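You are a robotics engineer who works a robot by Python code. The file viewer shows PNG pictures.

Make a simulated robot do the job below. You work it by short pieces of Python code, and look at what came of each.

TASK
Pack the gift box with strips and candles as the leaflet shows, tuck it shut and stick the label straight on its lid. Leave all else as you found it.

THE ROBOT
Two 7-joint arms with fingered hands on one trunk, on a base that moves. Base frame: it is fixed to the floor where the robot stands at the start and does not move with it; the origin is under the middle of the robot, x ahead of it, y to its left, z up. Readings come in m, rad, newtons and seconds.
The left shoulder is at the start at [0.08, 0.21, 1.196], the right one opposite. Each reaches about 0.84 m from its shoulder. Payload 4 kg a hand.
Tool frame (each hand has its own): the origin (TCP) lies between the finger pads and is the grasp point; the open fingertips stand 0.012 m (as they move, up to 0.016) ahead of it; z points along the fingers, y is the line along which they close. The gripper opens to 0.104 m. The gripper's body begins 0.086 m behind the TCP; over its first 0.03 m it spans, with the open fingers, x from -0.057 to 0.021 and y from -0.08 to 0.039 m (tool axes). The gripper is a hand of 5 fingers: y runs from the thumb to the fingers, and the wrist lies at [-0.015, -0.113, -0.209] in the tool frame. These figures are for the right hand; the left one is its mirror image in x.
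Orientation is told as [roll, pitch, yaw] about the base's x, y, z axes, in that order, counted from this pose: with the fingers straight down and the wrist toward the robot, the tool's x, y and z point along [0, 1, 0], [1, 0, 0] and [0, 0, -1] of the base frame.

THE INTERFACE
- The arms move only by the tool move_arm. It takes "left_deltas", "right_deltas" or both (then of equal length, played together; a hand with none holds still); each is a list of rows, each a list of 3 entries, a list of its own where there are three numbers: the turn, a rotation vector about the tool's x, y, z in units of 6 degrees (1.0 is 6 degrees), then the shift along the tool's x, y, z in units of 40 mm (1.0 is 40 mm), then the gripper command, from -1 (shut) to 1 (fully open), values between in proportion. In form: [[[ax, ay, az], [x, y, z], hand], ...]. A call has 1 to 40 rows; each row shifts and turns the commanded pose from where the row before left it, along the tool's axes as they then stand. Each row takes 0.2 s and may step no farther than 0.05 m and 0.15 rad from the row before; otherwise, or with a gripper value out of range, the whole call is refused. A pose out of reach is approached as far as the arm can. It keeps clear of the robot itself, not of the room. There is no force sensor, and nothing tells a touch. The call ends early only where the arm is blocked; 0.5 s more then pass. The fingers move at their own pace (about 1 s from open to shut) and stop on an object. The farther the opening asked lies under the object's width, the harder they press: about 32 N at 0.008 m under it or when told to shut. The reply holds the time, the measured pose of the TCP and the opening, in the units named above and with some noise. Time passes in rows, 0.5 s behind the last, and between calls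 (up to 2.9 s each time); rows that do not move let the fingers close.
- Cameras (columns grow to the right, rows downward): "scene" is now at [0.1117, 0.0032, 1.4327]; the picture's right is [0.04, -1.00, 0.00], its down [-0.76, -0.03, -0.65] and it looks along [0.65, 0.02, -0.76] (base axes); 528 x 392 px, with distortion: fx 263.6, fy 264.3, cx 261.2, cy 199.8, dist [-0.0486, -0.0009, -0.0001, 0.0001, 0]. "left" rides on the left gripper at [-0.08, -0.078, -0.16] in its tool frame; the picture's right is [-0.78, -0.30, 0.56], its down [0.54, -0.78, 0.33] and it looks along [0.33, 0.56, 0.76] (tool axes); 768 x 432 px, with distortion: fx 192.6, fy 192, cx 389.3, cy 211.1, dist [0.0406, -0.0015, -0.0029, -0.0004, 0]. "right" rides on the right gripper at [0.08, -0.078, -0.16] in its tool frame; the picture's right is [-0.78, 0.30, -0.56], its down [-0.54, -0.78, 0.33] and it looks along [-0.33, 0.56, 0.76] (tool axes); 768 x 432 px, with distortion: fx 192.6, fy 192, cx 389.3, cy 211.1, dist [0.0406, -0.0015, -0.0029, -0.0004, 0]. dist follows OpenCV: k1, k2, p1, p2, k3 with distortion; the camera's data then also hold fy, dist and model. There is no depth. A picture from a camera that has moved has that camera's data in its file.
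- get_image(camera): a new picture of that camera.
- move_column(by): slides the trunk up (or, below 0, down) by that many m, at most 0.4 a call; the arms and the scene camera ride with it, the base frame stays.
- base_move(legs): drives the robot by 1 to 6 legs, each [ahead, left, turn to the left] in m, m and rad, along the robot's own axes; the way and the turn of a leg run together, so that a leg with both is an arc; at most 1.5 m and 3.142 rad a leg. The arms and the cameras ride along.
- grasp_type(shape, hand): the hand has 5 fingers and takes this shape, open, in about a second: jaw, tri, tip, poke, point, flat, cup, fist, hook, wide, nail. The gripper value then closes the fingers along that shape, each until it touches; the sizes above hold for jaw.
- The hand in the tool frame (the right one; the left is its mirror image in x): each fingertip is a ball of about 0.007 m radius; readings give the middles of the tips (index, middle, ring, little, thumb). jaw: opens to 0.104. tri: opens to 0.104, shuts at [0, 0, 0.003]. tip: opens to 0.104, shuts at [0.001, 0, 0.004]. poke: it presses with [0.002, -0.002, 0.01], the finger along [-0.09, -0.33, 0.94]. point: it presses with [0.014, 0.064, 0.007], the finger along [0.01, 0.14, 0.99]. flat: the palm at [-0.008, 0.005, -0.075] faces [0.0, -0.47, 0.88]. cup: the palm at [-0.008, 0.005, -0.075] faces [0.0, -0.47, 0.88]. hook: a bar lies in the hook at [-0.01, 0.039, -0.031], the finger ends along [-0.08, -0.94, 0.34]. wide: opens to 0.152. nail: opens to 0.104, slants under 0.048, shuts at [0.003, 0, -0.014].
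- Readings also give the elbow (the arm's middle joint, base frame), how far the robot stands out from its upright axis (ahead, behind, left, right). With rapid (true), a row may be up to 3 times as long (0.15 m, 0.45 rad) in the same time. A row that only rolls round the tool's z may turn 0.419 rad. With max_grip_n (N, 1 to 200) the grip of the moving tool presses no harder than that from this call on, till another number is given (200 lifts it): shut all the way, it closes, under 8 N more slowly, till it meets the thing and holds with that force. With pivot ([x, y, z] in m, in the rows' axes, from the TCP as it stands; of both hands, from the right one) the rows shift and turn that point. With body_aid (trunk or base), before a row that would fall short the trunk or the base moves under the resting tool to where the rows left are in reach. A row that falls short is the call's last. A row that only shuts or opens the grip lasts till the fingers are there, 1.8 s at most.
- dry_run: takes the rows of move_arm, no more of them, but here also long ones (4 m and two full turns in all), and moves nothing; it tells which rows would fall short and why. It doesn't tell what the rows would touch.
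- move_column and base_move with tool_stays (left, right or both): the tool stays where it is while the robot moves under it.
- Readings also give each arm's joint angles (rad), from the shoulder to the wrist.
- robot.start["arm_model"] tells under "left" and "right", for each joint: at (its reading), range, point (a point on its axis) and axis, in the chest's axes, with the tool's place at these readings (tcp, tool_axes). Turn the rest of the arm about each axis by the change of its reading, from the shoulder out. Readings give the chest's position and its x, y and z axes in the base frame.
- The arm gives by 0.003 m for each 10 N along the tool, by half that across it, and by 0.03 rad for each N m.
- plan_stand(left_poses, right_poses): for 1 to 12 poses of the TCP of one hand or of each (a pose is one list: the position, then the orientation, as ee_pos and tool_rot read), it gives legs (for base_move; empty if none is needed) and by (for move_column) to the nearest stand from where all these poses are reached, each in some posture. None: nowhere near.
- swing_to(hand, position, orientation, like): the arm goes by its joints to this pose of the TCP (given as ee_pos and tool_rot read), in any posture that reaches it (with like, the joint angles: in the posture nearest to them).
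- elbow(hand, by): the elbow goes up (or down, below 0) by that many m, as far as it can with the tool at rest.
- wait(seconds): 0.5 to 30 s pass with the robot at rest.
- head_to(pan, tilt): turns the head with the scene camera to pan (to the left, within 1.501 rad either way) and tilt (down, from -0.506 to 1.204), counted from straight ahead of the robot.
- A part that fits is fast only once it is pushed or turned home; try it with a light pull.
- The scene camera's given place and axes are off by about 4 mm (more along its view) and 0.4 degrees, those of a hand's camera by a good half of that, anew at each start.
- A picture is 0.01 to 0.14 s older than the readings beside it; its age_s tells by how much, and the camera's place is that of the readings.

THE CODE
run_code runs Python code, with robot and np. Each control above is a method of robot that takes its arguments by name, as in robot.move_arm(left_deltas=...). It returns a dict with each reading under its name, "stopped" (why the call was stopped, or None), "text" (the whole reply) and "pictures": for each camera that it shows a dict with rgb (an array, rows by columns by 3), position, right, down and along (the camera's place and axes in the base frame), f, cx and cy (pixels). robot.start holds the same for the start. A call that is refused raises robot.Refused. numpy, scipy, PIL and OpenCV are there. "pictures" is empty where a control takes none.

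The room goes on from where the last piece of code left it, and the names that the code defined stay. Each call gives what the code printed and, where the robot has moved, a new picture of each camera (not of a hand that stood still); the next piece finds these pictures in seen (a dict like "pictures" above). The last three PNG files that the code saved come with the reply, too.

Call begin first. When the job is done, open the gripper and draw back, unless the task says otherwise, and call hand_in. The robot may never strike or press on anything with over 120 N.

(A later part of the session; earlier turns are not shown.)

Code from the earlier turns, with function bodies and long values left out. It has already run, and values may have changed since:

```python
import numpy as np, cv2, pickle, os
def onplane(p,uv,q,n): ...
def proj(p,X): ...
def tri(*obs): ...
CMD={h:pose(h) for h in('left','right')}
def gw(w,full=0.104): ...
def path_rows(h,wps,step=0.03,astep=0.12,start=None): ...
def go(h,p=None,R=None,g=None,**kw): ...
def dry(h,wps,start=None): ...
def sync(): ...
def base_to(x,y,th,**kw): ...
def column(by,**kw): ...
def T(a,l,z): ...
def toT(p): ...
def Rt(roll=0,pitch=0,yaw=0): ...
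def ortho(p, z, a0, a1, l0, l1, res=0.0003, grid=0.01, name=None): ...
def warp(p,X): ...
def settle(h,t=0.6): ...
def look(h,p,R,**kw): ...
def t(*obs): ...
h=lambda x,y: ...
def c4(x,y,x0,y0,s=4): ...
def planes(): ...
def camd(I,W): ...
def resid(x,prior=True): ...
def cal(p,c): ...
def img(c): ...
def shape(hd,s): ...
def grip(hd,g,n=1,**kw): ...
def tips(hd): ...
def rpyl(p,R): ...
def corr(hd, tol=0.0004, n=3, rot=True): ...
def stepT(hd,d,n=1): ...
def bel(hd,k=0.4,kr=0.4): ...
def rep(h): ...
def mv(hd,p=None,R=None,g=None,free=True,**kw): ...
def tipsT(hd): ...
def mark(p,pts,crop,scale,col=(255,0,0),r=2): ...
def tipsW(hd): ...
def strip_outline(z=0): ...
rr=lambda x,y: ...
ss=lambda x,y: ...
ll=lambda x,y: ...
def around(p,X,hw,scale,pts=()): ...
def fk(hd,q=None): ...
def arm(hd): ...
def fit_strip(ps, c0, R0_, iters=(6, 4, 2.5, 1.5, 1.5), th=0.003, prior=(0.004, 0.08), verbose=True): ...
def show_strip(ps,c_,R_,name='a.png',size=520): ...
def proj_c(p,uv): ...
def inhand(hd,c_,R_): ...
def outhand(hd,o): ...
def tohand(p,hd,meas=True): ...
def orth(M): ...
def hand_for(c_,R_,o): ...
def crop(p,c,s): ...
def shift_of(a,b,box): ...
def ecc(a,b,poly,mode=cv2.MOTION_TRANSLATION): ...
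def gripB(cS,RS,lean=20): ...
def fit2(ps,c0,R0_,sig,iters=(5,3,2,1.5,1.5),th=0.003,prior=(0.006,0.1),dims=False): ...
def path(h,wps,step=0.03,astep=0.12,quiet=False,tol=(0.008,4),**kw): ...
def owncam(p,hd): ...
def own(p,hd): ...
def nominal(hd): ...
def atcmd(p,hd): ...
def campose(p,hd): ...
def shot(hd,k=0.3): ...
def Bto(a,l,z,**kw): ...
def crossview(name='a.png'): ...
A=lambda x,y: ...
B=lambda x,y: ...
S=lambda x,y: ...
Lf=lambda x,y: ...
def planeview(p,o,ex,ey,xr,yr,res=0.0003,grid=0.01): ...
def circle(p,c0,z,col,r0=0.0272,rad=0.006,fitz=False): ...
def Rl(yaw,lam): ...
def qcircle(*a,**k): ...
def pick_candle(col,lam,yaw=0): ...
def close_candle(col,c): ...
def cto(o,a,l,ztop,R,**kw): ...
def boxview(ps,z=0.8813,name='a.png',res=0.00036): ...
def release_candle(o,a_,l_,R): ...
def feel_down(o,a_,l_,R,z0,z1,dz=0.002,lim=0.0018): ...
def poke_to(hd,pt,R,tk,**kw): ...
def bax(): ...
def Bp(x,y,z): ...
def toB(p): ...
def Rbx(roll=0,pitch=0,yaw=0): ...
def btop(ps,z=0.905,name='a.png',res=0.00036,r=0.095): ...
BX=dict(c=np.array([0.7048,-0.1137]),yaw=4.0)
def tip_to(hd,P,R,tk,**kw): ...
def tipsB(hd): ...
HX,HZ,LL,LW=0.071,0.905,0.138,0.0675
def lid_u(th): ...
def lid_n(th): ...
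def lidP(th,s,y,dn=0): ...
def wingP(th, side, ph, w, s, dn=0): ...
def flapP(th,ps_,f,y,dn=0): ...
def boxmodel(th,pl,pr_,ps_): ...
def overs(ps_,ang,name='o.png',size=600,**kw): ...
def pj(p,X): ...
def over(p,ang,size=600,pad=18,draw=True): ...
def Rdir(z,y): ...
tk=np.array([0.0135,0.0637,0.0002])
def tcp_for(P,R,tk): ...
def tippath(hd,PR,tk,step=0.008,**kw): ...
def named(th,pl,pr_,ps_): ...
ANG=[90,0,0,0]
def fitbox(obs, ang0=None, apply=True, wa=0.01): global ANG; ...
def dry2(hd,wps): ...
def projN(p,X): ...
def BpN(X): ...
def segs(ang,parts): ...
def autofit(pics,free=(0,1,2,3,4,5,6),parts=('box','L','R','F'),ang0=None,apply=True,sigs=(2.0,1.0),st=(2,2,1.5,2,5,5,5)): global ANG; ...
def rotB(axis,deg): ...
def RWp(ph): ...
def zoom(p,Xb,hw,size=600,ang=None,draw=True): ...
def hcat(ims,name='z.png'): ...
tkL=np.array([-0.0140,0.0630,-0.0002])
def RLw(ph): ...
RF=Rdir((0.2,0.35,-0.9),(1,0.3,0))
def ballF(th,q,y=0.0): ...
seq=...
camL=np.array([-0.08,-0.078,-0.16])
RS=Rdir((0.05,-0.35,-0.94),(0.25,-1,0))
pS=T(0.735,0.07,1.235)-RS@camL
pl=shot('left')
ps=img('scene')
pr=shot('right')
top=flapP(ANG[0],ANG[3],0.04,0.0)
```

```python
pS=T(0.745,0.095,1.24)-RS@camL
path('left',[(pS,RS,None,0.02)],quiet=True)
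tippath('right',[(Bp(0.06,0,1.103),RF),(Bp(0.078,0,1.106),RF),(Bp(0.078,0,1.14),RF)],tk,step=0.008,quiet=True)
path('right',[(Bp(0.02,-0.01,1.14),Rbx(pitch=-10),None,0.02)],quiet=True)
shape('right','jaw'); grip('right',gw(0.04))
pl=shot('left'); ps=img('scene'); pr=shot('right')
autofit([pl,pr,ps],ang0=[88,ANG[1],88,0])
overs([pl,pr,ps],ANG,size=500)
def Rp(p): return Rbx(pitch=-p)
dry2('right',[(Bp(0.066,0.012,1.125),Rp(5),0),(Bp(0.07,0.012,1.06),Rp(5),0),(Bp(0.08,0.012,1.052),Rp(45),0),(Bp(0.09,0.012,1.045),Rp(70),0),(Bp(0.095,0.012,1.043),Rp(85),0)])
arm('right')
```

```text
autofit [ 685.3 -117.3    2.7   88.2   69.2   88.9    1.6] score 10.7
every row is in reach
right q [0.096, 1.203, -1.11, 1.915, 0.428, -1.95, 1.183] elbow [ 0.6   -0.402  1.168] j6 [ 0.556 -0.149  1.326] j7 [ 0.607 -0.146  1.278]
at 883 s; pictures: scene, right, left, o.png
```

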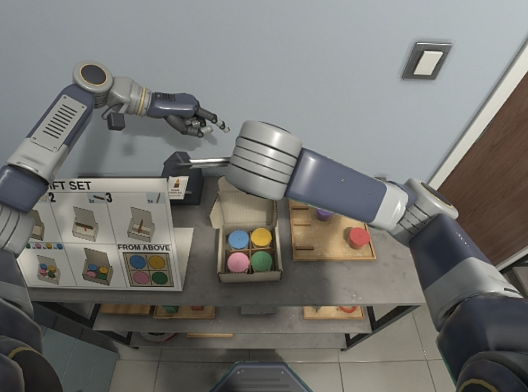

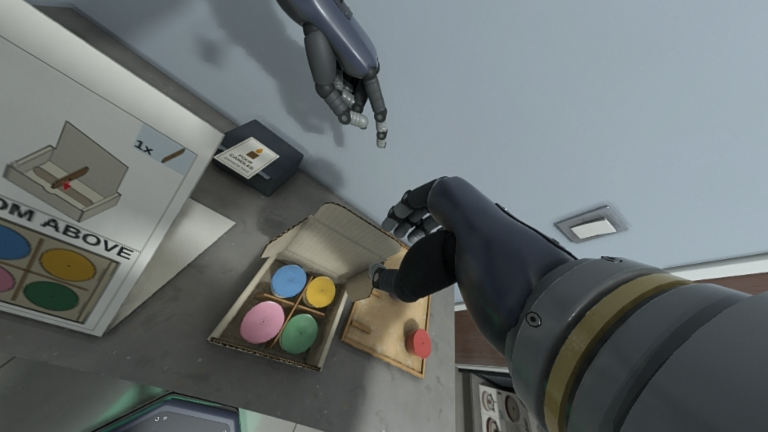

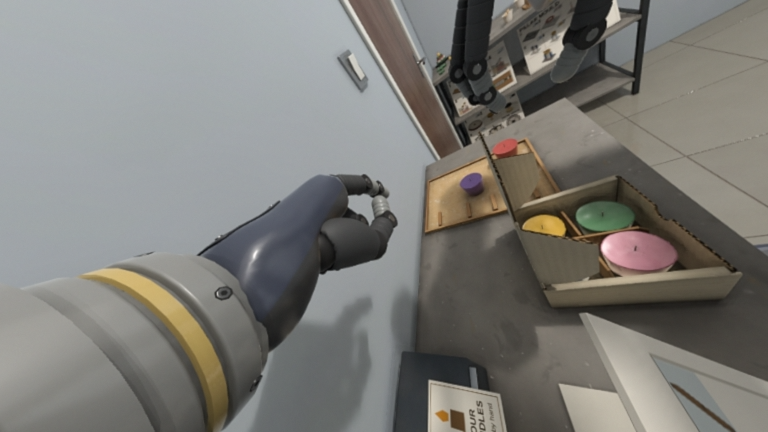

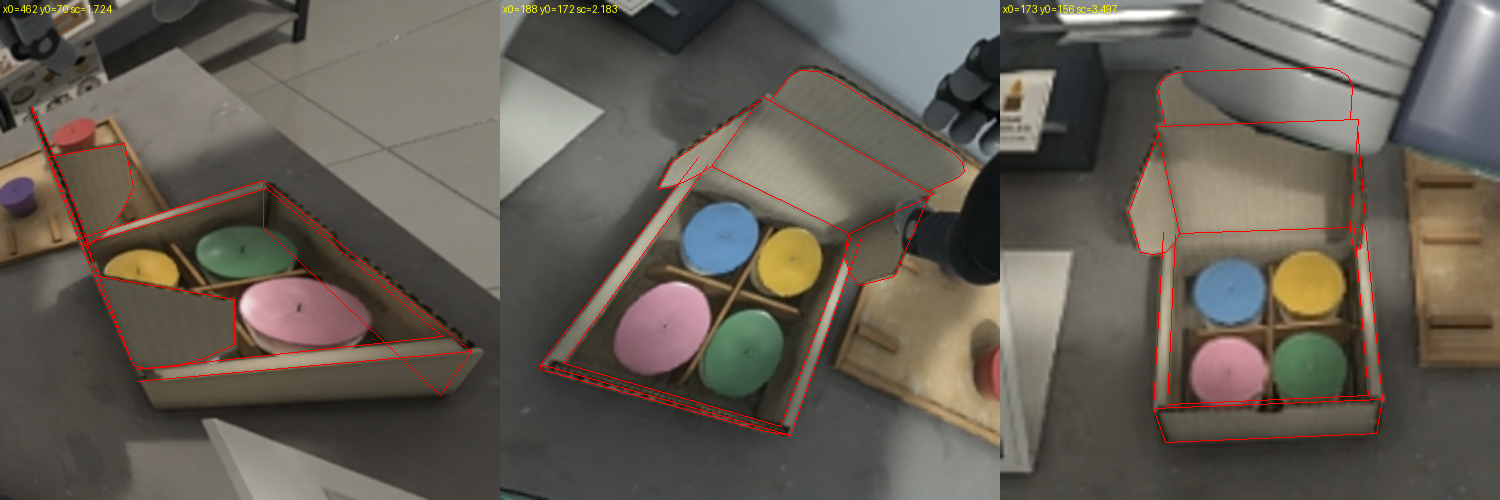

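```python
g4=gw(0.04); tb=np.array([0,-0.002,0.0035]); Y0=0.012; FP=0.0155
P0=flapP(ANG[0],ANG[3],FP,Y0)
path('right',[(Bp(0.064,Y0,1.125),Rp(4),g4,0.015),(tcp_for(Bp(*P0),Rp(3),tb),Rp(3),g4,0.015)])
grip('right',gw(0.016),1); grip('right',-1,2,max_grip_n=22); settle('right')
print(tipsB('right'))
def flapPose(th,pit,lag=None,press=0.0015):
    rel=pit+th-90; lag=min(20,0.45*rel) if lag is None else lag
    P=flapP(th,rel-lag,FP,Y0)-press*lid_u(th)
    return (tcp_for(Bp(*P),Rp(pit),tb),Rp(pit),-1,0.004)
path('right',[flapPose(89,5),flapPose(91,15),flapPose(94,28),flapPose(96,40)],astep=0.06)
settle('right')
pl=shot('left'); ps=img('scene'); pr=shot('right')
autofit([pl,pr,ps],ang0=[96,ANG[1],ANG[2],26])
overs([pl,pr,ps],ANG,size=500); print(tipsB('right')); rep('right'); arm('right')
```

```text
right T [ 0.7509 -0.103   1.0616] err mm [-1.3 -0.8 -0.4] rot err [-0.2 -0.2  0.2] w 0.041 t 885.1
[[ 0.0717  0.0187  1.058 ]
 [ 0.0706  0.0014  1.0593]
 [ 0.0685 -0.0161  1.0616]
 [ 0.067  -0.0311  1.0738]
 [ 0.0588  0.0129  1.0585]]
right T [ 0.7622 -0.1009  1.0605] err mm [-1.6  0.8  1.2] rot err [-0.3  0.4  0.4] w 0.0 t 891.1
autofit [ 687.6 -113.7    2.6   93.7   65.6   92.9   26. ] score 6.52
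[[ 0.0829  0.015   1.0598]
 [ 0.0813 -0.0015  1.0597]
 [ 0.0765 -0.0179  1.0615]
 [ 0.0691 -0.034   1.0715]
 [ 0.0711  0.0095  1.0547]]
right T [ 0.7623 -0.1009  1.0605] err mm [-1.   0.8  0.8] rot err [-0.2  0.3  0.1] w 0.0 t 891.7
right q [0.195, 0.972, -1.635, 1.796, -0.365, -1.566, 1.489] elbow [ 0.565 -0.426  1.118] j6 [ 0.54  -0.128  1.151] j7 [ 0.608 -0.125  1.135]
at 892 s; pictures: scene, right, o.png
```

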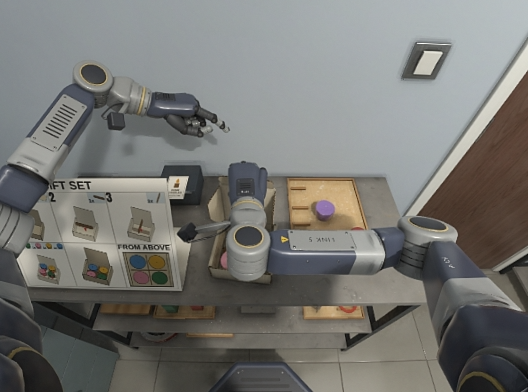

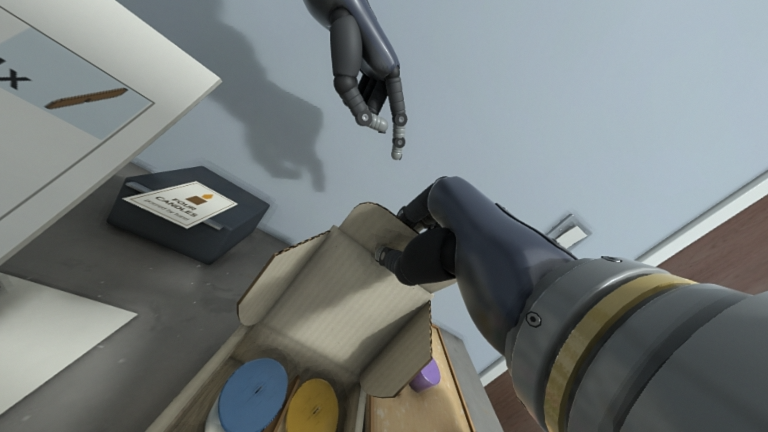

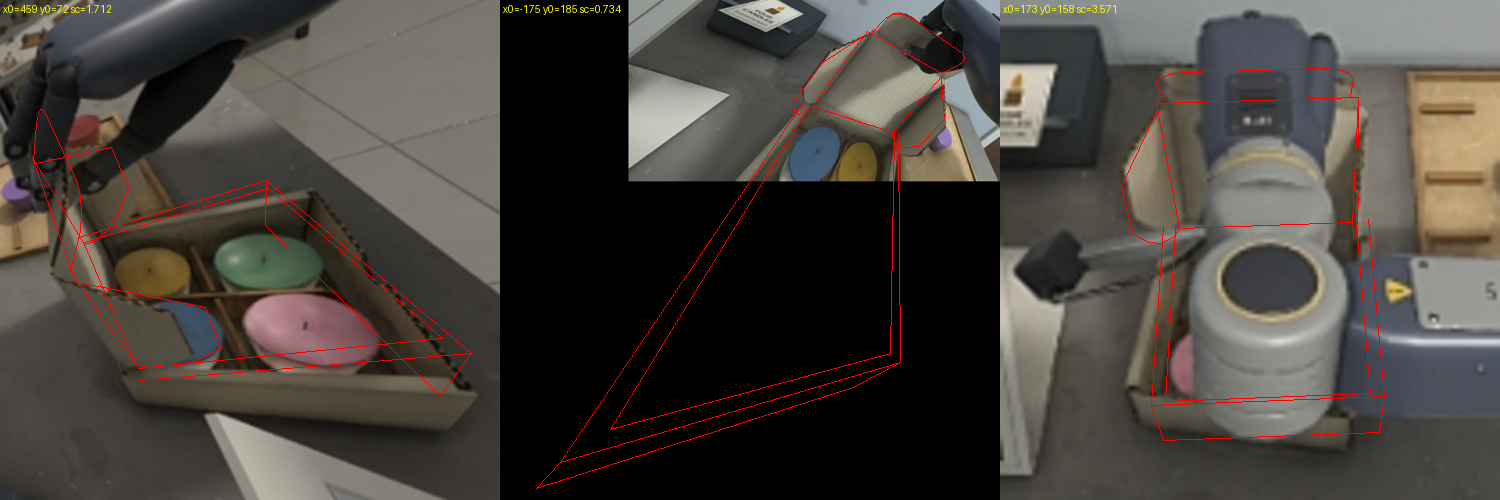

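```python
BXs=dict(BX); BXs['c']=list(BX['c'])
res_=[]
for yw,ca,cl in [(-9,0.682,-0.102),(-12,0.68,-0.098),(-7,0.68,-0.105)]:
    BX['c']=[ca,cl]; BX['yaw']=yw
    v=autofit([pl,ps],ang0=[97,69,89,25],apply=False,sigs=(3.0,2.0,1.0)); res_.append(v)
v=res_[0]; BX['c']=[v[0]/1000,v[1]/1000]; BX['yaw']=v[2]; ANG=list(v[3:])
overs([pl,ps],ANG,size=700); print(tipsB('right'))
```

```text
autofit [ 685.  -104.8   -8.    94.1   67.3   87.3   28.4] score 5.61
autofit [691.2 -87.8 -12.7  90.1  85.6  86.9  22.4] score 5.53
autofit [ 685.4 -105.3   -8.5   93.2   66.3   88.9   26.3] score 5.6
[[ 0.0825  0.0215  1.0598]
 [ 0.084   0.005   1.0597]
 [ 0.0823 -0.012   1.0615]
 [ 0.0779 -0.0292  1.0715]
 [ 0.0719  0.0139  1.0547]]
at 892 s; pictures: o.png
```

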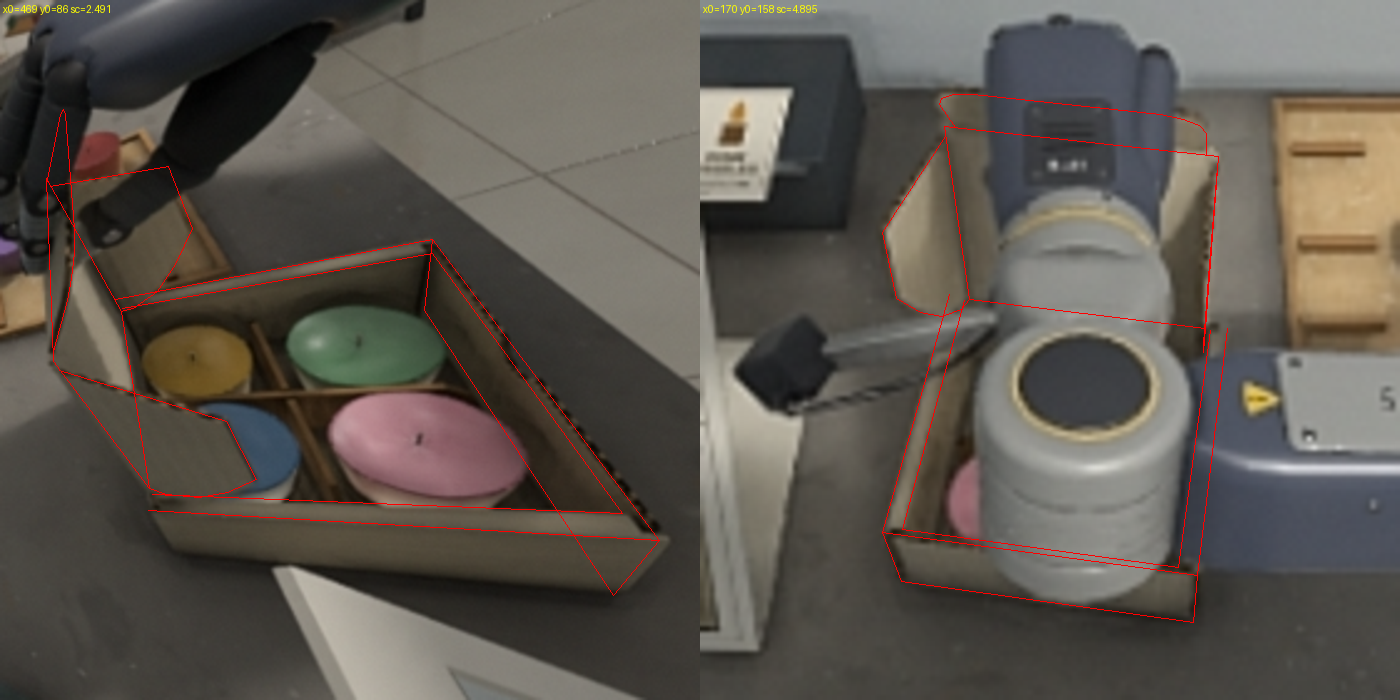

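```python
def about(p,R,c,M): return c+M@(p-c), M@R
def creaseTurn(d,dyaw=0,dth=0,press=0,n=4):
    p0,R0=CMD['right']; th=ANG[0]; c=Bp(*lidP(th,LL,0)); out=[]
    for k_ in range(1,n+1):
        f=k_/n
        p,R=about(p0,R0,c,rotB((0,1,0),-d*f))
        p=p+(Bp(*lidP(th+dth*f,LL,0))-c)-press*min(1,2*f)*(Bp(*lid_u(th))-Bp(0,0,0))
        R=rotB((0,0,1),dyaw*f)@R
        out.append((p,R,-1,0.004))
    return out
w_=creaseTurn(22,dyaw=3,dth=3,press=0.0015)
dry2('right',[(p,R,g) for p,R,g,s in w_])
path('right',w_,astep=0.05)
settle('right')
pl=shot('left'); ps=img('scene'); pr=shot('right')
autofit([pl,ps],ang0=[97,69,89,48],sigs=(3.0,2.0,1.0))
overs([pl,ps],ANG,size=700); print(tipsB('right')); rep('right'); arm('right')
```

```text
every row is in reach
right T [ 0.7622 -0.1011  1.0556] err mm [-2.1  0.8  0.7] rot err [-0.1 -0.1 -0. ] w 0.0 t 893.6
autofit [ 684.9 -104.5   -8.1   96.2   66.9   87.3   50.7] score 6.79
[[ 0.0809  0.0227  1.0579]
 [ 0.0844  0.005   1.0576]
 [ 0.0835 -0.0129  1.0589]
 [ 0.0764 -0.0287  1.0664]
 [ 0.0746  0.014   1.0475]]
right T [ 0.7623 -0.1012  1.0554] err mm [-1.6  0.6  0.5] rot err [-0.  0. -0.] w 0.0 t 894.2
right q [0.223, 0.932, -1.925, 1.658, -0.84, -1.576, 1.728] elbow [ 0.56  -0.431  1.113] j6 [ 0.525 -0.137  1.058] j7 [ 0.594 -0.131  1.068]
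at 894 s; pictures: scene, right, o.png
```

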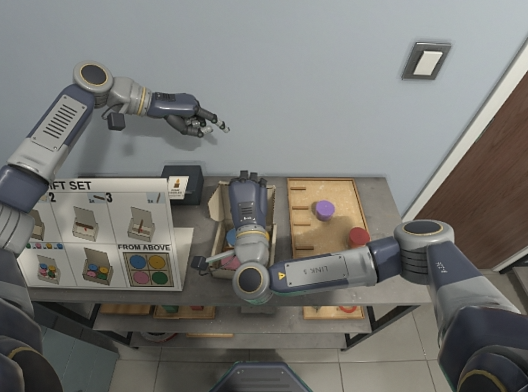

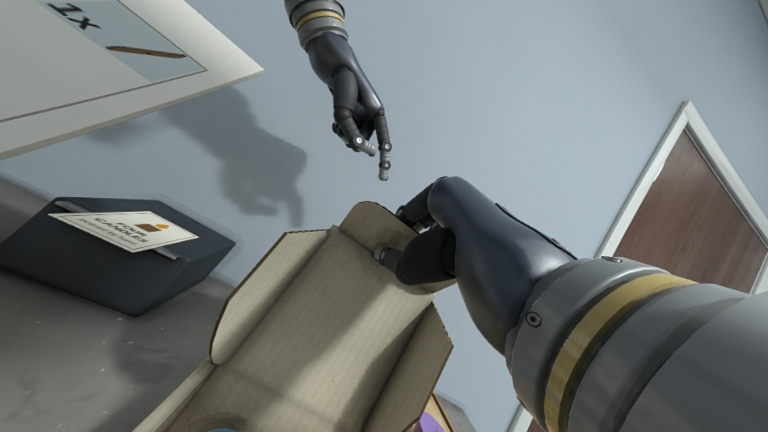

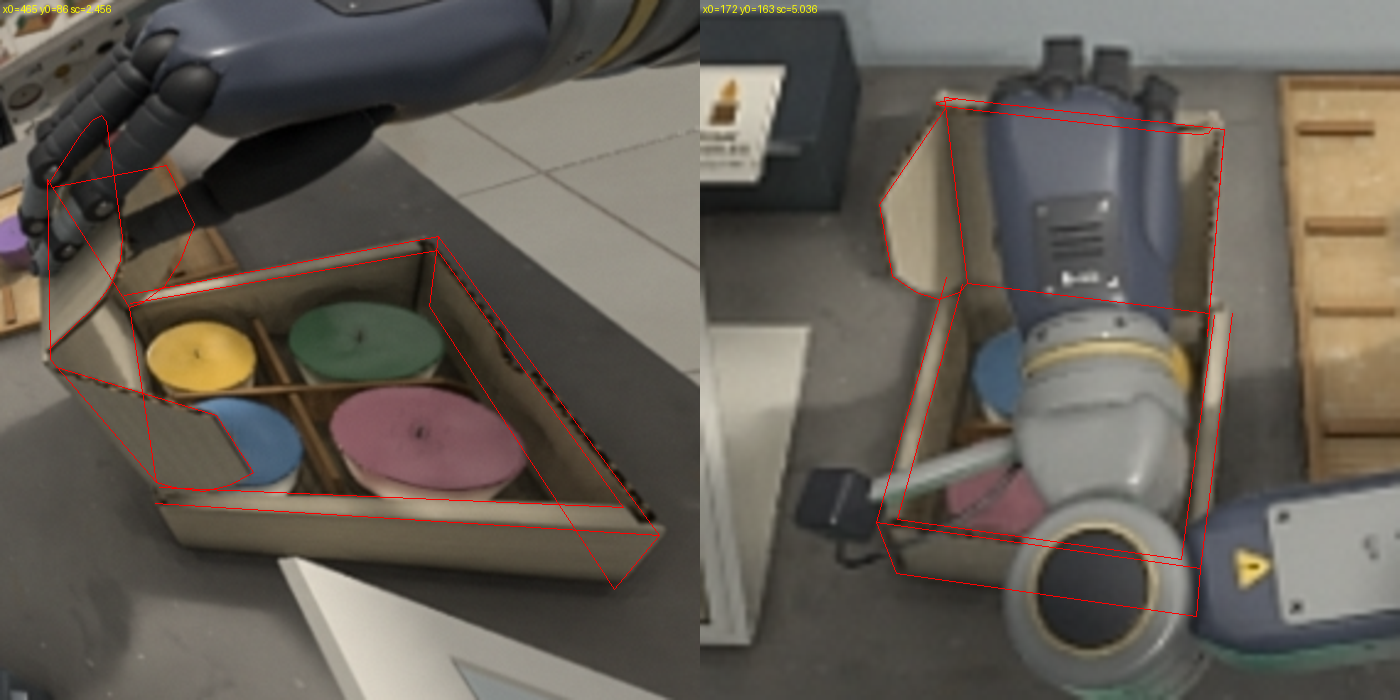

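```python
pS=T(0.755,0.11,1.25)-RS@camL
path('left',[(pS,RS,None,0.02)],quiet=True)
w_=creaseTurn(12,dyaw=0,dth=10,press=0.001,n=5)
dry2('right',[(p,R,g) for p,R,g,s in w_])
path('right',w_,astep=0.05)
settle('right')
pl=shot('left'); ps=img('scene'); pr=shot('right')
autofit([pl,ps],ang0=[106,69,89,72],sigs=(3.0,2.0,1.0))
overs([pl,ps],ANG,size=700); print(tipsB('right')); rep('right'); arm('right')
```

```text
every row is in reach
right T [ 0.7836 -0.1031  1.0478] err mm [-1.1  1.6  0.5] rot err [ 0.2 -0.1  0.2] w 0.0 t 897.3
autofit [ 687.7 -106.4   -5.2  107.5   67.6   87.8   78.9] score 7.15
[[ 0.1013  0.0184  1.0507]
 [ 0.1023  0.0022  1.0516]
 [ 0.1003 -0.0157  1.0526]
 [ 0.0905 -0.0316  1.0569]
 [ 0.0953  0.0113  1.0415]]
right T [ 0.7835 -0.1032  1.0477] err mm [-1.4  1.4  0.5] rot err [ 0.1 -0.2  0.1] w 0.0 t 897.9
right q [0.178, 0.935, -2.007, 1.45, -1.019, -1.609, 1.885] elbow [ 0.564 -0.419  1.112] j6 [ 0.55 -0.14  1.  ] j7 [ 0.616 -0.133  1.025]
at 898 s; pictures: scene, right, left, o.png
```

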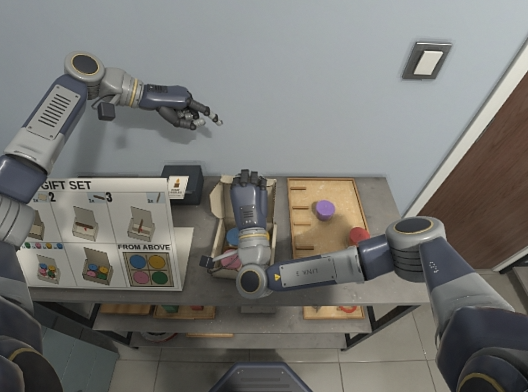

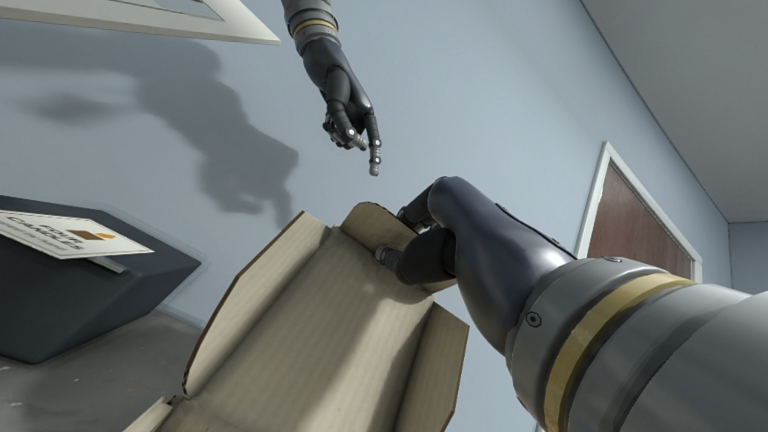

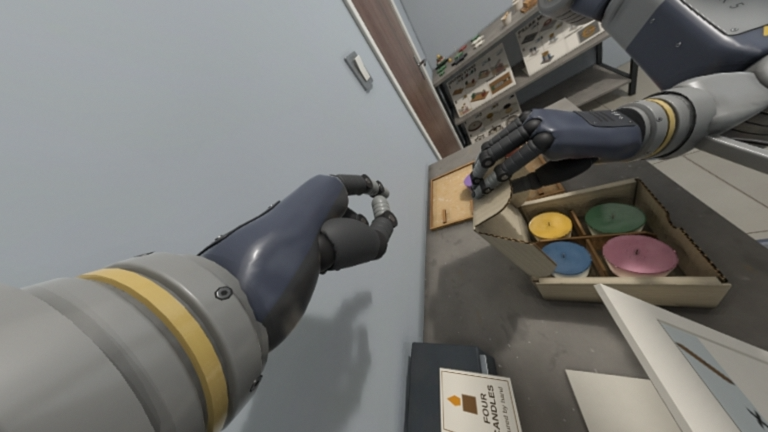

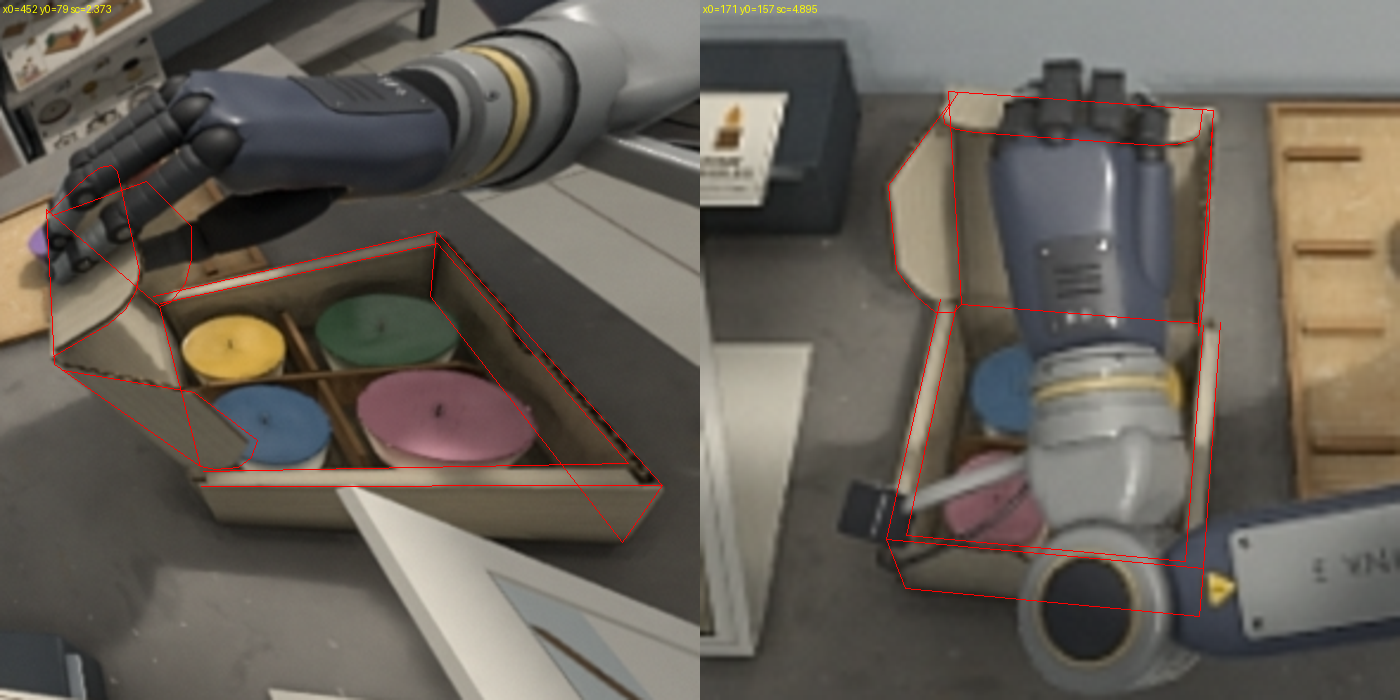

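```python
w_=creaseTurn(12,dyaw=0,dth=9,press=0.001,n=5)
dry2('right',[(p,R,g) for p,R,g,s in w_])
path('right',w_,astep=0.05)
settle('right')
pl=shot('left'); ps=img('scene'); pr=shot('right')
autofit([pl,ps],ang0=[116,68,88,99],sigs=(3.0,2.0,1.0))
overs([pl,ps],ANG,size=700); print(tipsB('right')); rep('right'); arm('right')
```

```text
every row is in reach
right T [ 0.8015 -0.1061  1.0373] err mm [-1.2  0.2  2.7] rot err [ 0.4 -0.7 -0.2] w 0.0 t 900.4
autofit [ 687.4 -105.6   -6.   116.9   68.9  106.2   98.5] score 7.0
[[ 0.1182  0.0188  1.0431]
 [ 0.1196  0.0029  1.0437]
 [ 0.1173 -0.015   1.0436]
 [ 0.1075 -0.0321  1.0461]
 [ 0.1151  0.0111  1.0309]]
right T [ 0.8016 -0.1059  1.0369] err mm [-1.6  0.   1.8] rot err [ 0.3 -0.4  0. ] w 0.0 t 901.1
right q [0.08, 0.894, -2.025, 1.154, -1.175, -1.682, 2.054] elbow [ 0.562 -0.395  1.103] j6 [ 0.584 -0.142  0.941] j7 [ 0.643 -0.135  0.979]
at 901 s; pictures: scene, right, o.png
```

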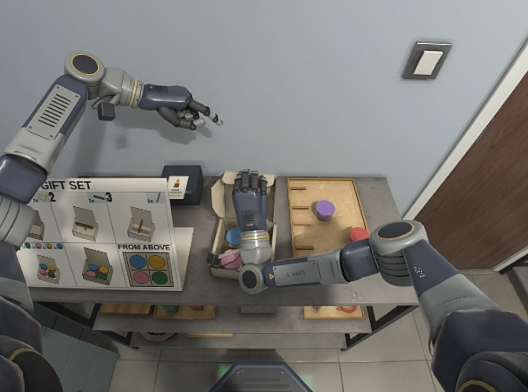

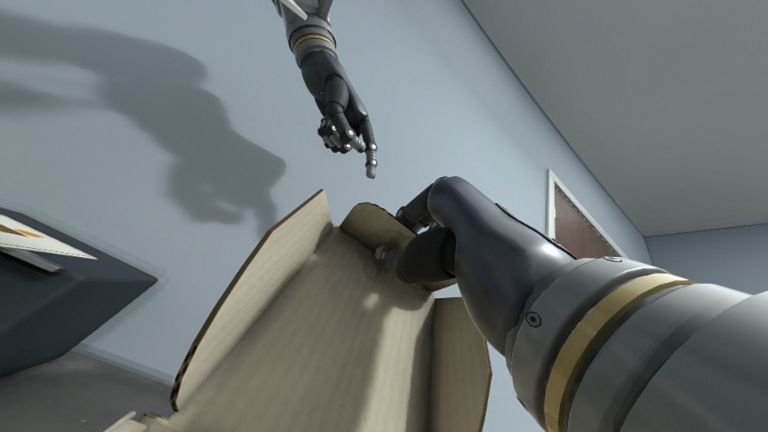

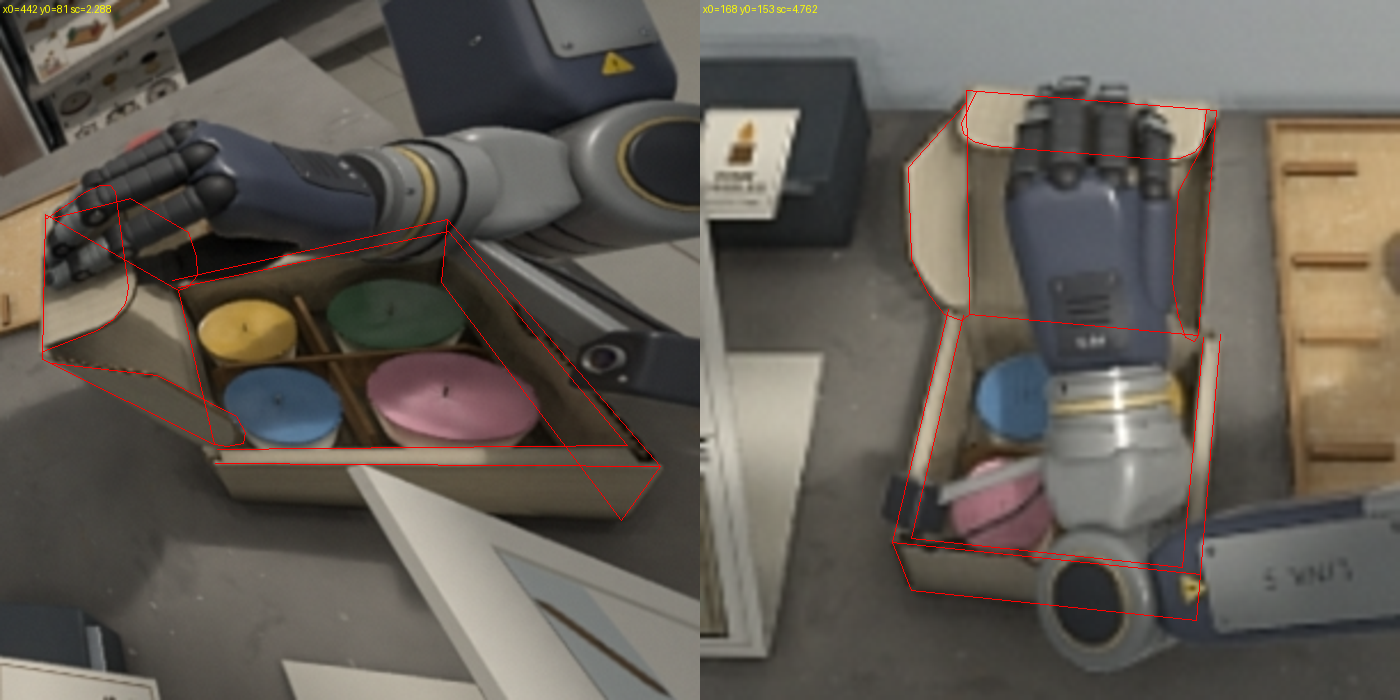

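```python
w_=creaseTurn(-23,dyaw=-3,dth=-26,press=-0.001,n=8)
path('right',w_,astep=0.05)
settle('right'); print(tipsB('right'))
grip('right',gw(0.03),2)
pR,RR=CMD['right']
path('right',[(pR-0.03*RR[:,2],RR,gw(0.03),0.01),(pR-0.065*RR[:,2]+[0,0,0.005],RR,gw(0.03),0.015)])
settle('right')
pl=shot('left'); ps=img('scene'); pr=shot('right')
autofit([pl,pr,ps],ang0=[90,68,88,62],sigs=(3.0,2.0,1.0))
overs([pl,pr,ps],ANG,size=500); arm('right')
```

```text
right T [ 0.7483 -0.1001  1.0573] err mm [ 0.4  0.  -0.2] rot err [0.2 0.  0.3] w 0.0 t 904.6
[[ 0.0662  0.0187  1.0591]
 [ 0.0667  0.0021  1.0595]
 [ 0.0653 -0.0154  1.061 ]
 [ 0.0555 -0.0323  1.0672]
 [ 0.0587  0.0113  1.0505]]
right T [ 0.689  -0.0993  1.0918] err mm [-1.1  0.3 -0.5] rot err [0.1 0.1 0.3] w 0.0324 t 908.3
autofit [ 700.5 -108.2   -6.8   91.1   69.2   88.5   80.3] score 8.96
right q [0.159, 0.796, -1.878, 1.847, -0.991, -1.775, 1.477] elbow [ 0.539 -0.411  1.08 ] j6 [ 0.451 -0.124  1.089] j7 [ 0.52  -0.121  1.101]
at 909 s; pictures: scene, right, o.png
```

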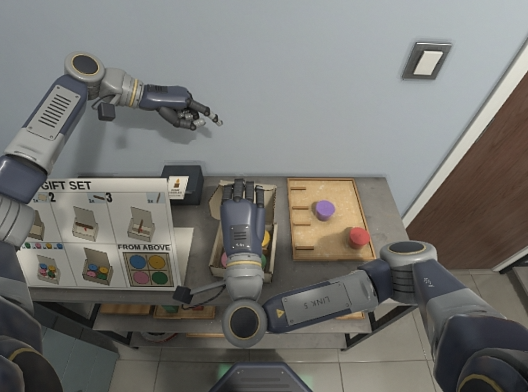

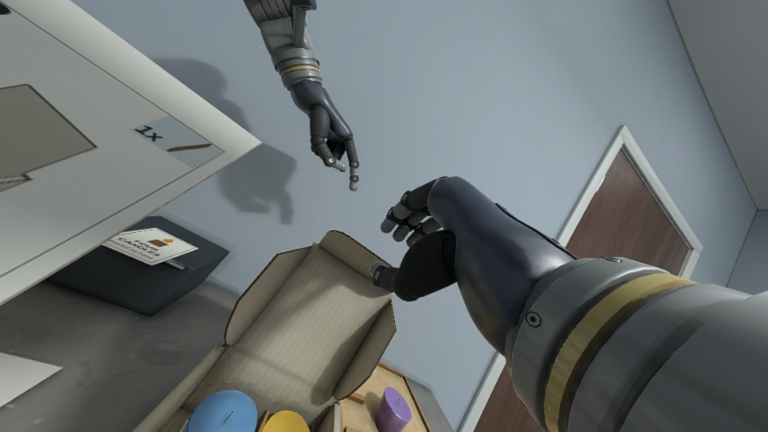

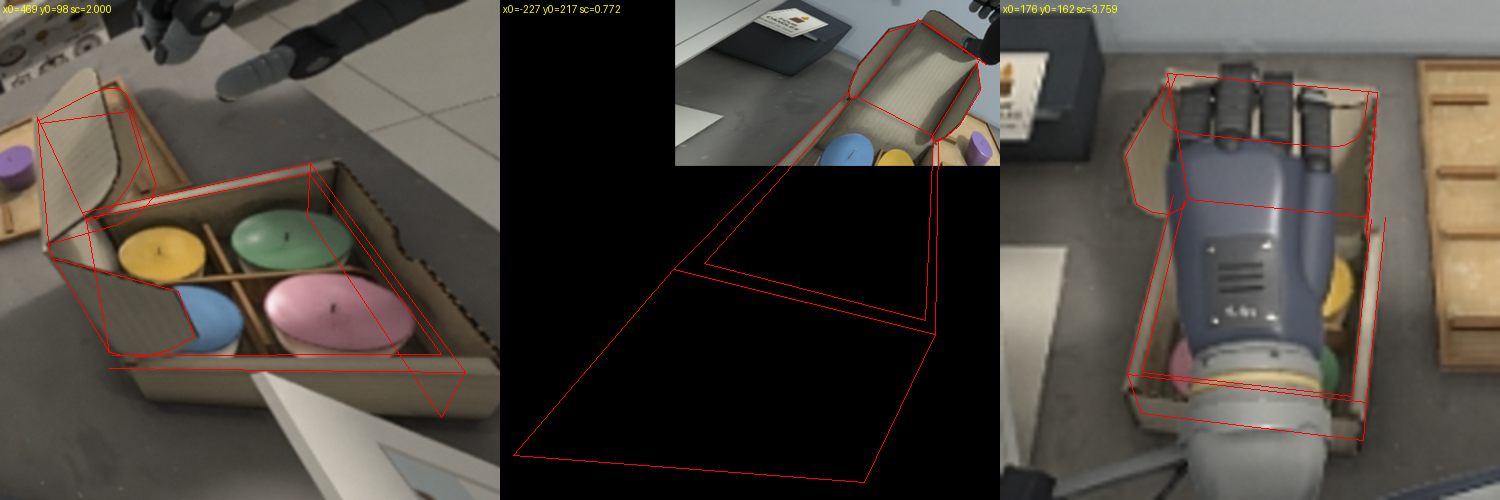

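```python
RO=Rdir((0.25,0.4,-0.88),(1,0.35,0))
path('right',[(T(0.68,-0.17,1.12),Rdir((0.6,0.25,-0.75),(1,0.2,0)),gw(0.03),0.025),(T(0.70,-0.22,1.11),RO,gw(0.03),0.025)])
shape('right','point')
pl=shot('left'); ps=img('scene'); pr=shot('right')
BX['c']=[0.686,-0.105]; BX['yaw']=-7
autofit([pl,pr,ps],ang0=[97,68,88,62],sigs=(2.0,1.0))
overs([pl,pr,ps],ANG,size=500); arm('right')
```

```text
right T [ 0.7001 -0.2189  1.1114] err mm [0.1 1.1 1.4] rot err [-0.1 -0.1  0.1] w 0.0324 t 911.6
autofit [ 690.6 -106.4   -6.9   97.3   69.2   86.2   52. ] score 11.87
right q [0.972, 0.916, -1.442, 2.283, 0.435, -1.229, 1.052] elbow [ 0.441 -0.565  1.098] j6 [ 0.531 -0.321  1.248] j7 [ 0.587 -0.297  1.214]
at 913 s; pictures: scene, right, o.png
```

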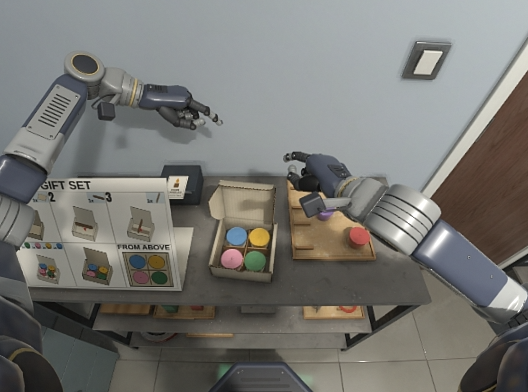

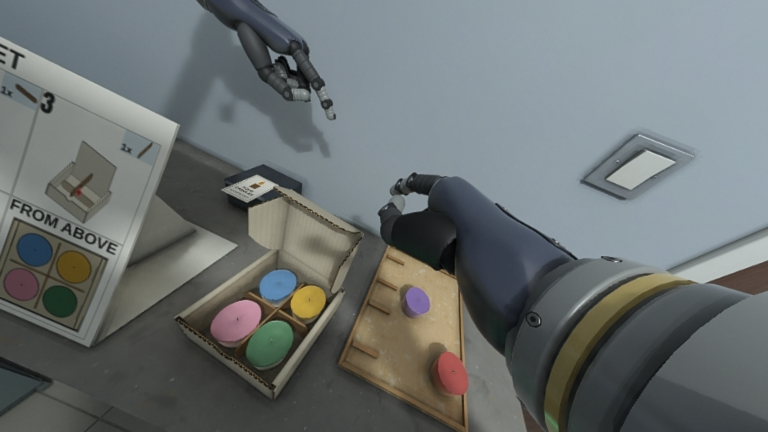

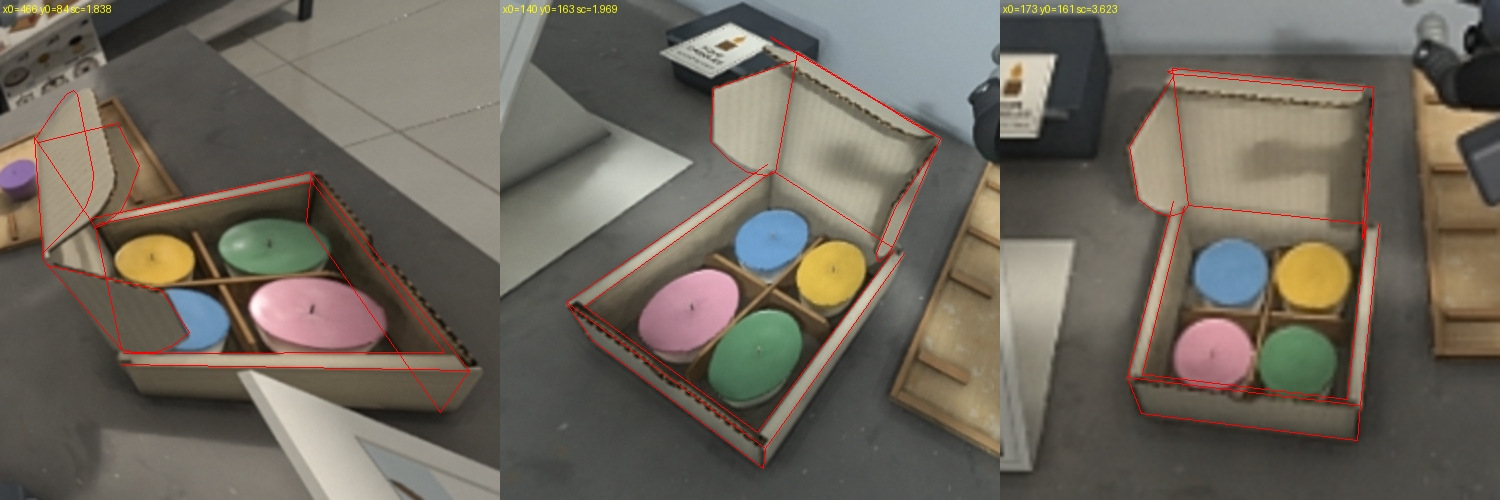

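```python
autofit([pl,pr,ps],ang0=[97,69,88,69],sigs=(1.5,1.0))
RH2=Rdir((0.1,0.37,-0.92),(0.7,1,0))
def RLc(th,ph):
    pit=np.radians(np.interp(th,[30,97],[28,5])); lam=np.radians(np.interp(ph,[69,92],[8,-3]))
    return Rdir((np.sin(pit),np.sin(lam),-np.cos(pit)),(1,0,0))
dry2('right',[(tcp_for(Bp(*P),RH2,tk),RH2,0) for P in [(-0.01,-0.12,1.0),(-0.01,-0.079,0.93),(-0.01,-0.079,0.905)]])
wl=[(Bp(0.04,0.105,1.13),RLc(97,69)),(Bp(*wingP(97,1,62,0.04,0.098,-0.0085)),RLc(97,69))]+[(Bp(*wingP(t_,1,92,0.04,0.098,-0.0085)),RLc(t_,92)) for t_ in (97,75,55,42,30)]
dry2('left',[(T(0.76,0.04,1.17),Rbx(yaw=-35),0)]+[(tcp_for(P,R,tkL),R,0) for P,R in wl])
# clearance of the left hand's little-finger side to the leaflet
HP=np.array([[0.049,0.025,-0.09],[0.049,0.02,-0.04],[0.04,-0.01,-0.067],[0.045,-0.04,-0.12],[0.049,0.0,-0.11]])
for P,R in wl:
    W_=np.array([toT(tcp_for(P,R,tkL)+R@v) for v in HP])
    dn=(W_[:,0]-0.56)*-0.77+(W_[:,2]-0.88)*0.639; dl=0.055-W_[:,1]
    print(np.round(np.hypot(np.maximum(dn,0),np.maximum(dl,0))*1000-10), W_[0].round(3))
```

```text
autofit [ 690.6 -106.3   -6.9   97.9   69.2   86.5   69.1] score 11.84
every row is in reach
left hand would fall short: row 18, 19 (row 18: joint 3 at its end (1 is at the shoulder); short by 0.011 m and 0.017 rad; another posture of the arm reaches the last pose; with body_aid the robot looks for a place from which the rows are in reach)
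[ 99.  67. 108. 166. 131.] [0.704 0.049 1.224]
[19.  2. 26. 81. 47.] [0.714 0.036 1.1  ]
[20. 13. 32. 81. 46.] [0.705 0.035 1.09 ]
[35.  9. 42. 97. 64.] [0.658 0.04  1.065]
[38.  6. 40. 96. 67.] [0.624 0.044 1.031]
[33.  4. 32. 88. 61.] [0.608 0.046 1.004]
[23.  3. 20. 75. 50.] [0.599 0.047 0.977]
at 913 s; pictures: scene
```

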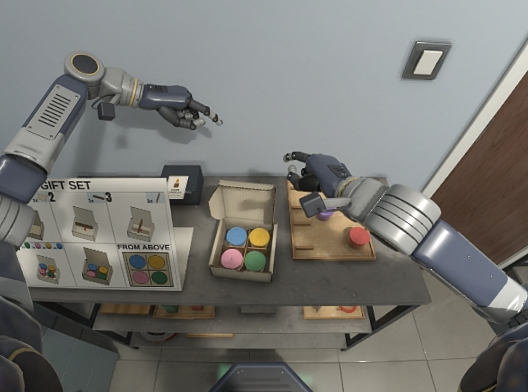

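```python
def mkRL(pmax,yw,lam1):
    def f(th,ph):
        pit=np.radians(np.interp(th,[30,97],[pmax,5])); lam=np.radians(np.interp(ph,[69,92],[10,lam1]))
        return Rdir((np.sin(pit),np.sin(lam),-np.cos(pit)),(1,np.tan(np.radians(yw)),0))
    return f
for pmax,yw,lam1 in [(15,10,-3),(22,10,-3),(28,10,-3),(15,0,0),(22,15,-4)]:
    f=mkRL(pmax,yw,lam1)
    wl=[(Bp(0.04,0.105,1.13),f(97,69)),(Bp(*wingP(97,1,62,0.04,0.098,-0.0085)),f(97,69))]+[(Bp(*wingP(t_,1,92,0.04,0.098,-0.0085)),f(t_,92)) for t_ in (97,75,55,42,32)]
    print(pmax,yw,lam1,end=' ')
    dry2('left',[(T(0.76,0.04,1.17),Rbx(yaw=-35),0)]+[(tcp_for(P,R,tkL),R,0) for P,R in wl])
    o=[]
    for P,R in wl:
        W_=np.array([toT(tcp_for(P,R,tkL)+R@v) for v in HP])
        dn=(W_[:,0]-0.56)*-0.77+(W_[:,2]-0.88)*0.639; dl=0.055-W_[:,1]
        o.append(int((np.hypot(np.maximum(dn,0),np.maximum(dl,0))*1000-10).min()))
    print('   leaflet mm',o)
arm('left')
```

```text
15 10 -3 every row is in reach
   leaflet mm [76, 10, 19, 19, 17, 13, 10]
22 10 -3 left hand would fall short: row 20 (row 20: joint 3 at its end (1 is at the shoulder); short by 0.008 m and 0.017 rad; another posture of the arm reaches the last pose; with body_aid the robot looks for a place from which the rows are in reach)
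   leaflet mm [76, 10, 19, 19, 16, 12, 11]
28 10 -3 left hand would fall short: row 19, 20 (row 19: joint 3 at its end (1 is at the shoulder); short by 0.005 m and 0.017 rad; another posture of the arm reaches the last pose; with body_aid the robot looks for a place from which the rows are in reach)
   leaflet mm [76, 10, 19, 19, 16, 12, 11]
15 0 0 every row is in reach
   leaflet mm [68, 3, 14, 11, 9, 5, 4]
22 15 -4 every row is in reach
   leaflet mm [79, 14, 23, 24, 21, 17, 15]
left q [0.637, 1.354, -1.108, 0.895, 2.018, -1.342, -1.115] elbow [0.547 0.249 1.209] j6 [0.832 0.186 1.279] j7 [0.848 0.129 1.242]
at 913 s; pictures: scene
```

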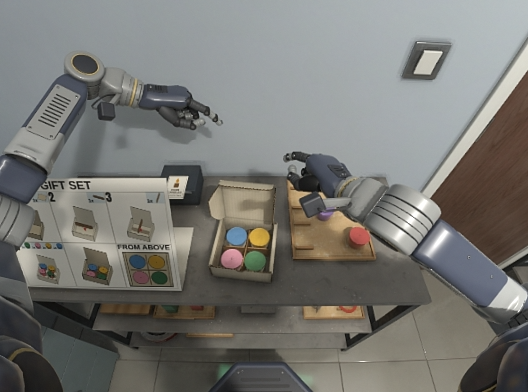

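```python
RLc=mkRL(22,15,-4)
tippath('right',[(Bp(-0.03,-0.125,1.02),RH2),(Bp(-0.01,-0.085,0.94),RH2),(Bp(-0.01,-0.078,0.918),RH2)],tk,step=0.018)
settle('right')
for z_ in (0.912,0.909,0.907,0.905):
    tippath('right',[(Bp(-0.01,-0.078,z_),RH2)],tk,step=0.002,quiet=True); settle('right',0.4); print(z_,tipsB('right')[0].round(4),tips('right')[0].round(4))
    if tipsB('right')[0][2]-z_>0.0025: break
path('left',[(T(0.76,0.04,1.17),Rbx(yaw=-35),None,0.03)],quiet=True)
tippath('left',[(Bp(0.045,0.105,1.12),RLc(97,69))],tkL,step=0.025)
settle('left')
pl=shot('left'); ps=img('scene'); pr=shot('right')
autofit([pl,pr,ps])
overs([pl,pr,ps],ANG,size=500); arm('left'); rep('right')
```

```text
right T [ 0.6396 -0.2332  0.8954] err mm [0.4 0.4 1.9] rot err [-0.1 -0.   0.1] w 0.0959 t 917.7
Traceback (most recent call last):
  File "code137", line 5, in <module>
    tippath('right',[(Bp(-0.01,-0.078,z_),RH2)],tk,step=0.002,quiet=True); settle('right',0.4); print(z_,tipsB('right')[0].round(4),tips('right')[0].round(4))
                                                                           ~~~~~~^^^^^^^^^^^^^
  File "code10", line 4, in settle
    upd(robot.wait(seconds=t))
        ~~~~~~~~~~^^^^^^^^^^^
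Refused: 0.4 is not a number from 0.5 to 30
at 920 s; pictures: scene, right
```

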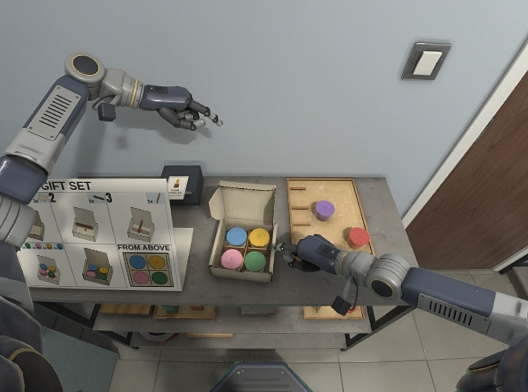

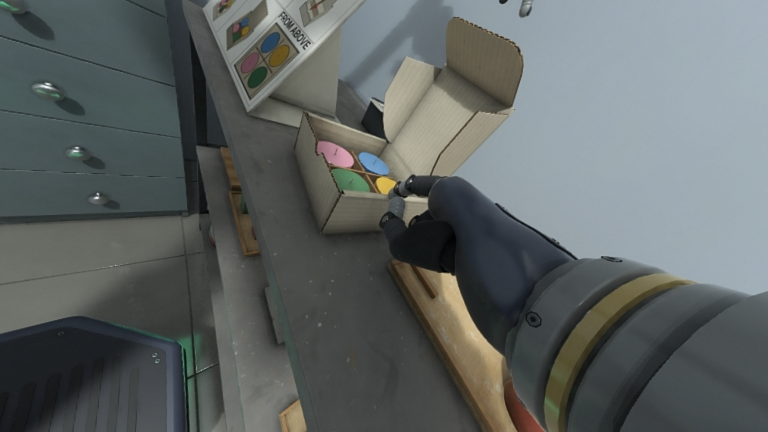

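```python
for z_ in (0.909,0.907,0.905,0.9035):
    tippath('right',[(Bp(-0.01,-0.078,z_),RH2)],tk,step=0.002,quiet=True); settle('right'); print(z_,tipsB('right')[0].round(4),tips('right')[0].round(4)); rep('right')
    if tipsB('right')[0][2]-z_>0.003: break
ZH=z_
path('left',[(T(0.76,0.04,1.17),Rbx(yaw=-35),None,0.03)],quiet=True)
tippath('left',[(Bp(0.045,0.105,1.12),RLc(97,69))],tkL,step=0.025)
settle('left')
pl=shot('left'); ps=img('scene'); pr=shot('right')
autofit([pl,pr,ps])
overs([pl,pr,ps],ANG,size=500); arm('left'); rep('right')
```

```text
0.909 [-0.011  -0.0793  0.9096] [0.0139 0.0628 0.0004]
right T [ 0.639  -0.2344  0.8852] err mm [-0.2 -0.8  0.7] rot err [ 0.2 -0.3 -0.1] w 0.0 t 921.0
0.907 [-0.008  -0.0777  0.9108] [ 0.0134  0.0643 -0.0001]
right T [ 0.6409 -0.2334  0.8852] err mm [1.6 0.2 2.7] rot err [ 0.5 -0.4 -0.1] w 0.0 t 922.1
left T [ 0.6862 -0.0016  1.1156] err mm [ 2.3 -0.2  1.7] rot err [-0.  -0.2  0. ] w 0.0003 t 926.0
autofit [ 692.8 -106.6   -6.6   96.4   67.7   88.9   60.2] score 11.3
left q [0.691, 1.787, -1.585, 2.173, 0.974, -1.604, 1.59] elbow [0.538 0.263 1.351] j6 [ 0.549 -0.034  1.307] j7 [ 0.596 -0.02   1.258]
right T [ 0.6402 -0.233   0.8853] err mm [0.9 0.6 2. ] rot err [ 0.3 -0.3 -0.2] w 0.0 t 926.6
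at 927 s; pictures: scene, right, left, o.png
```

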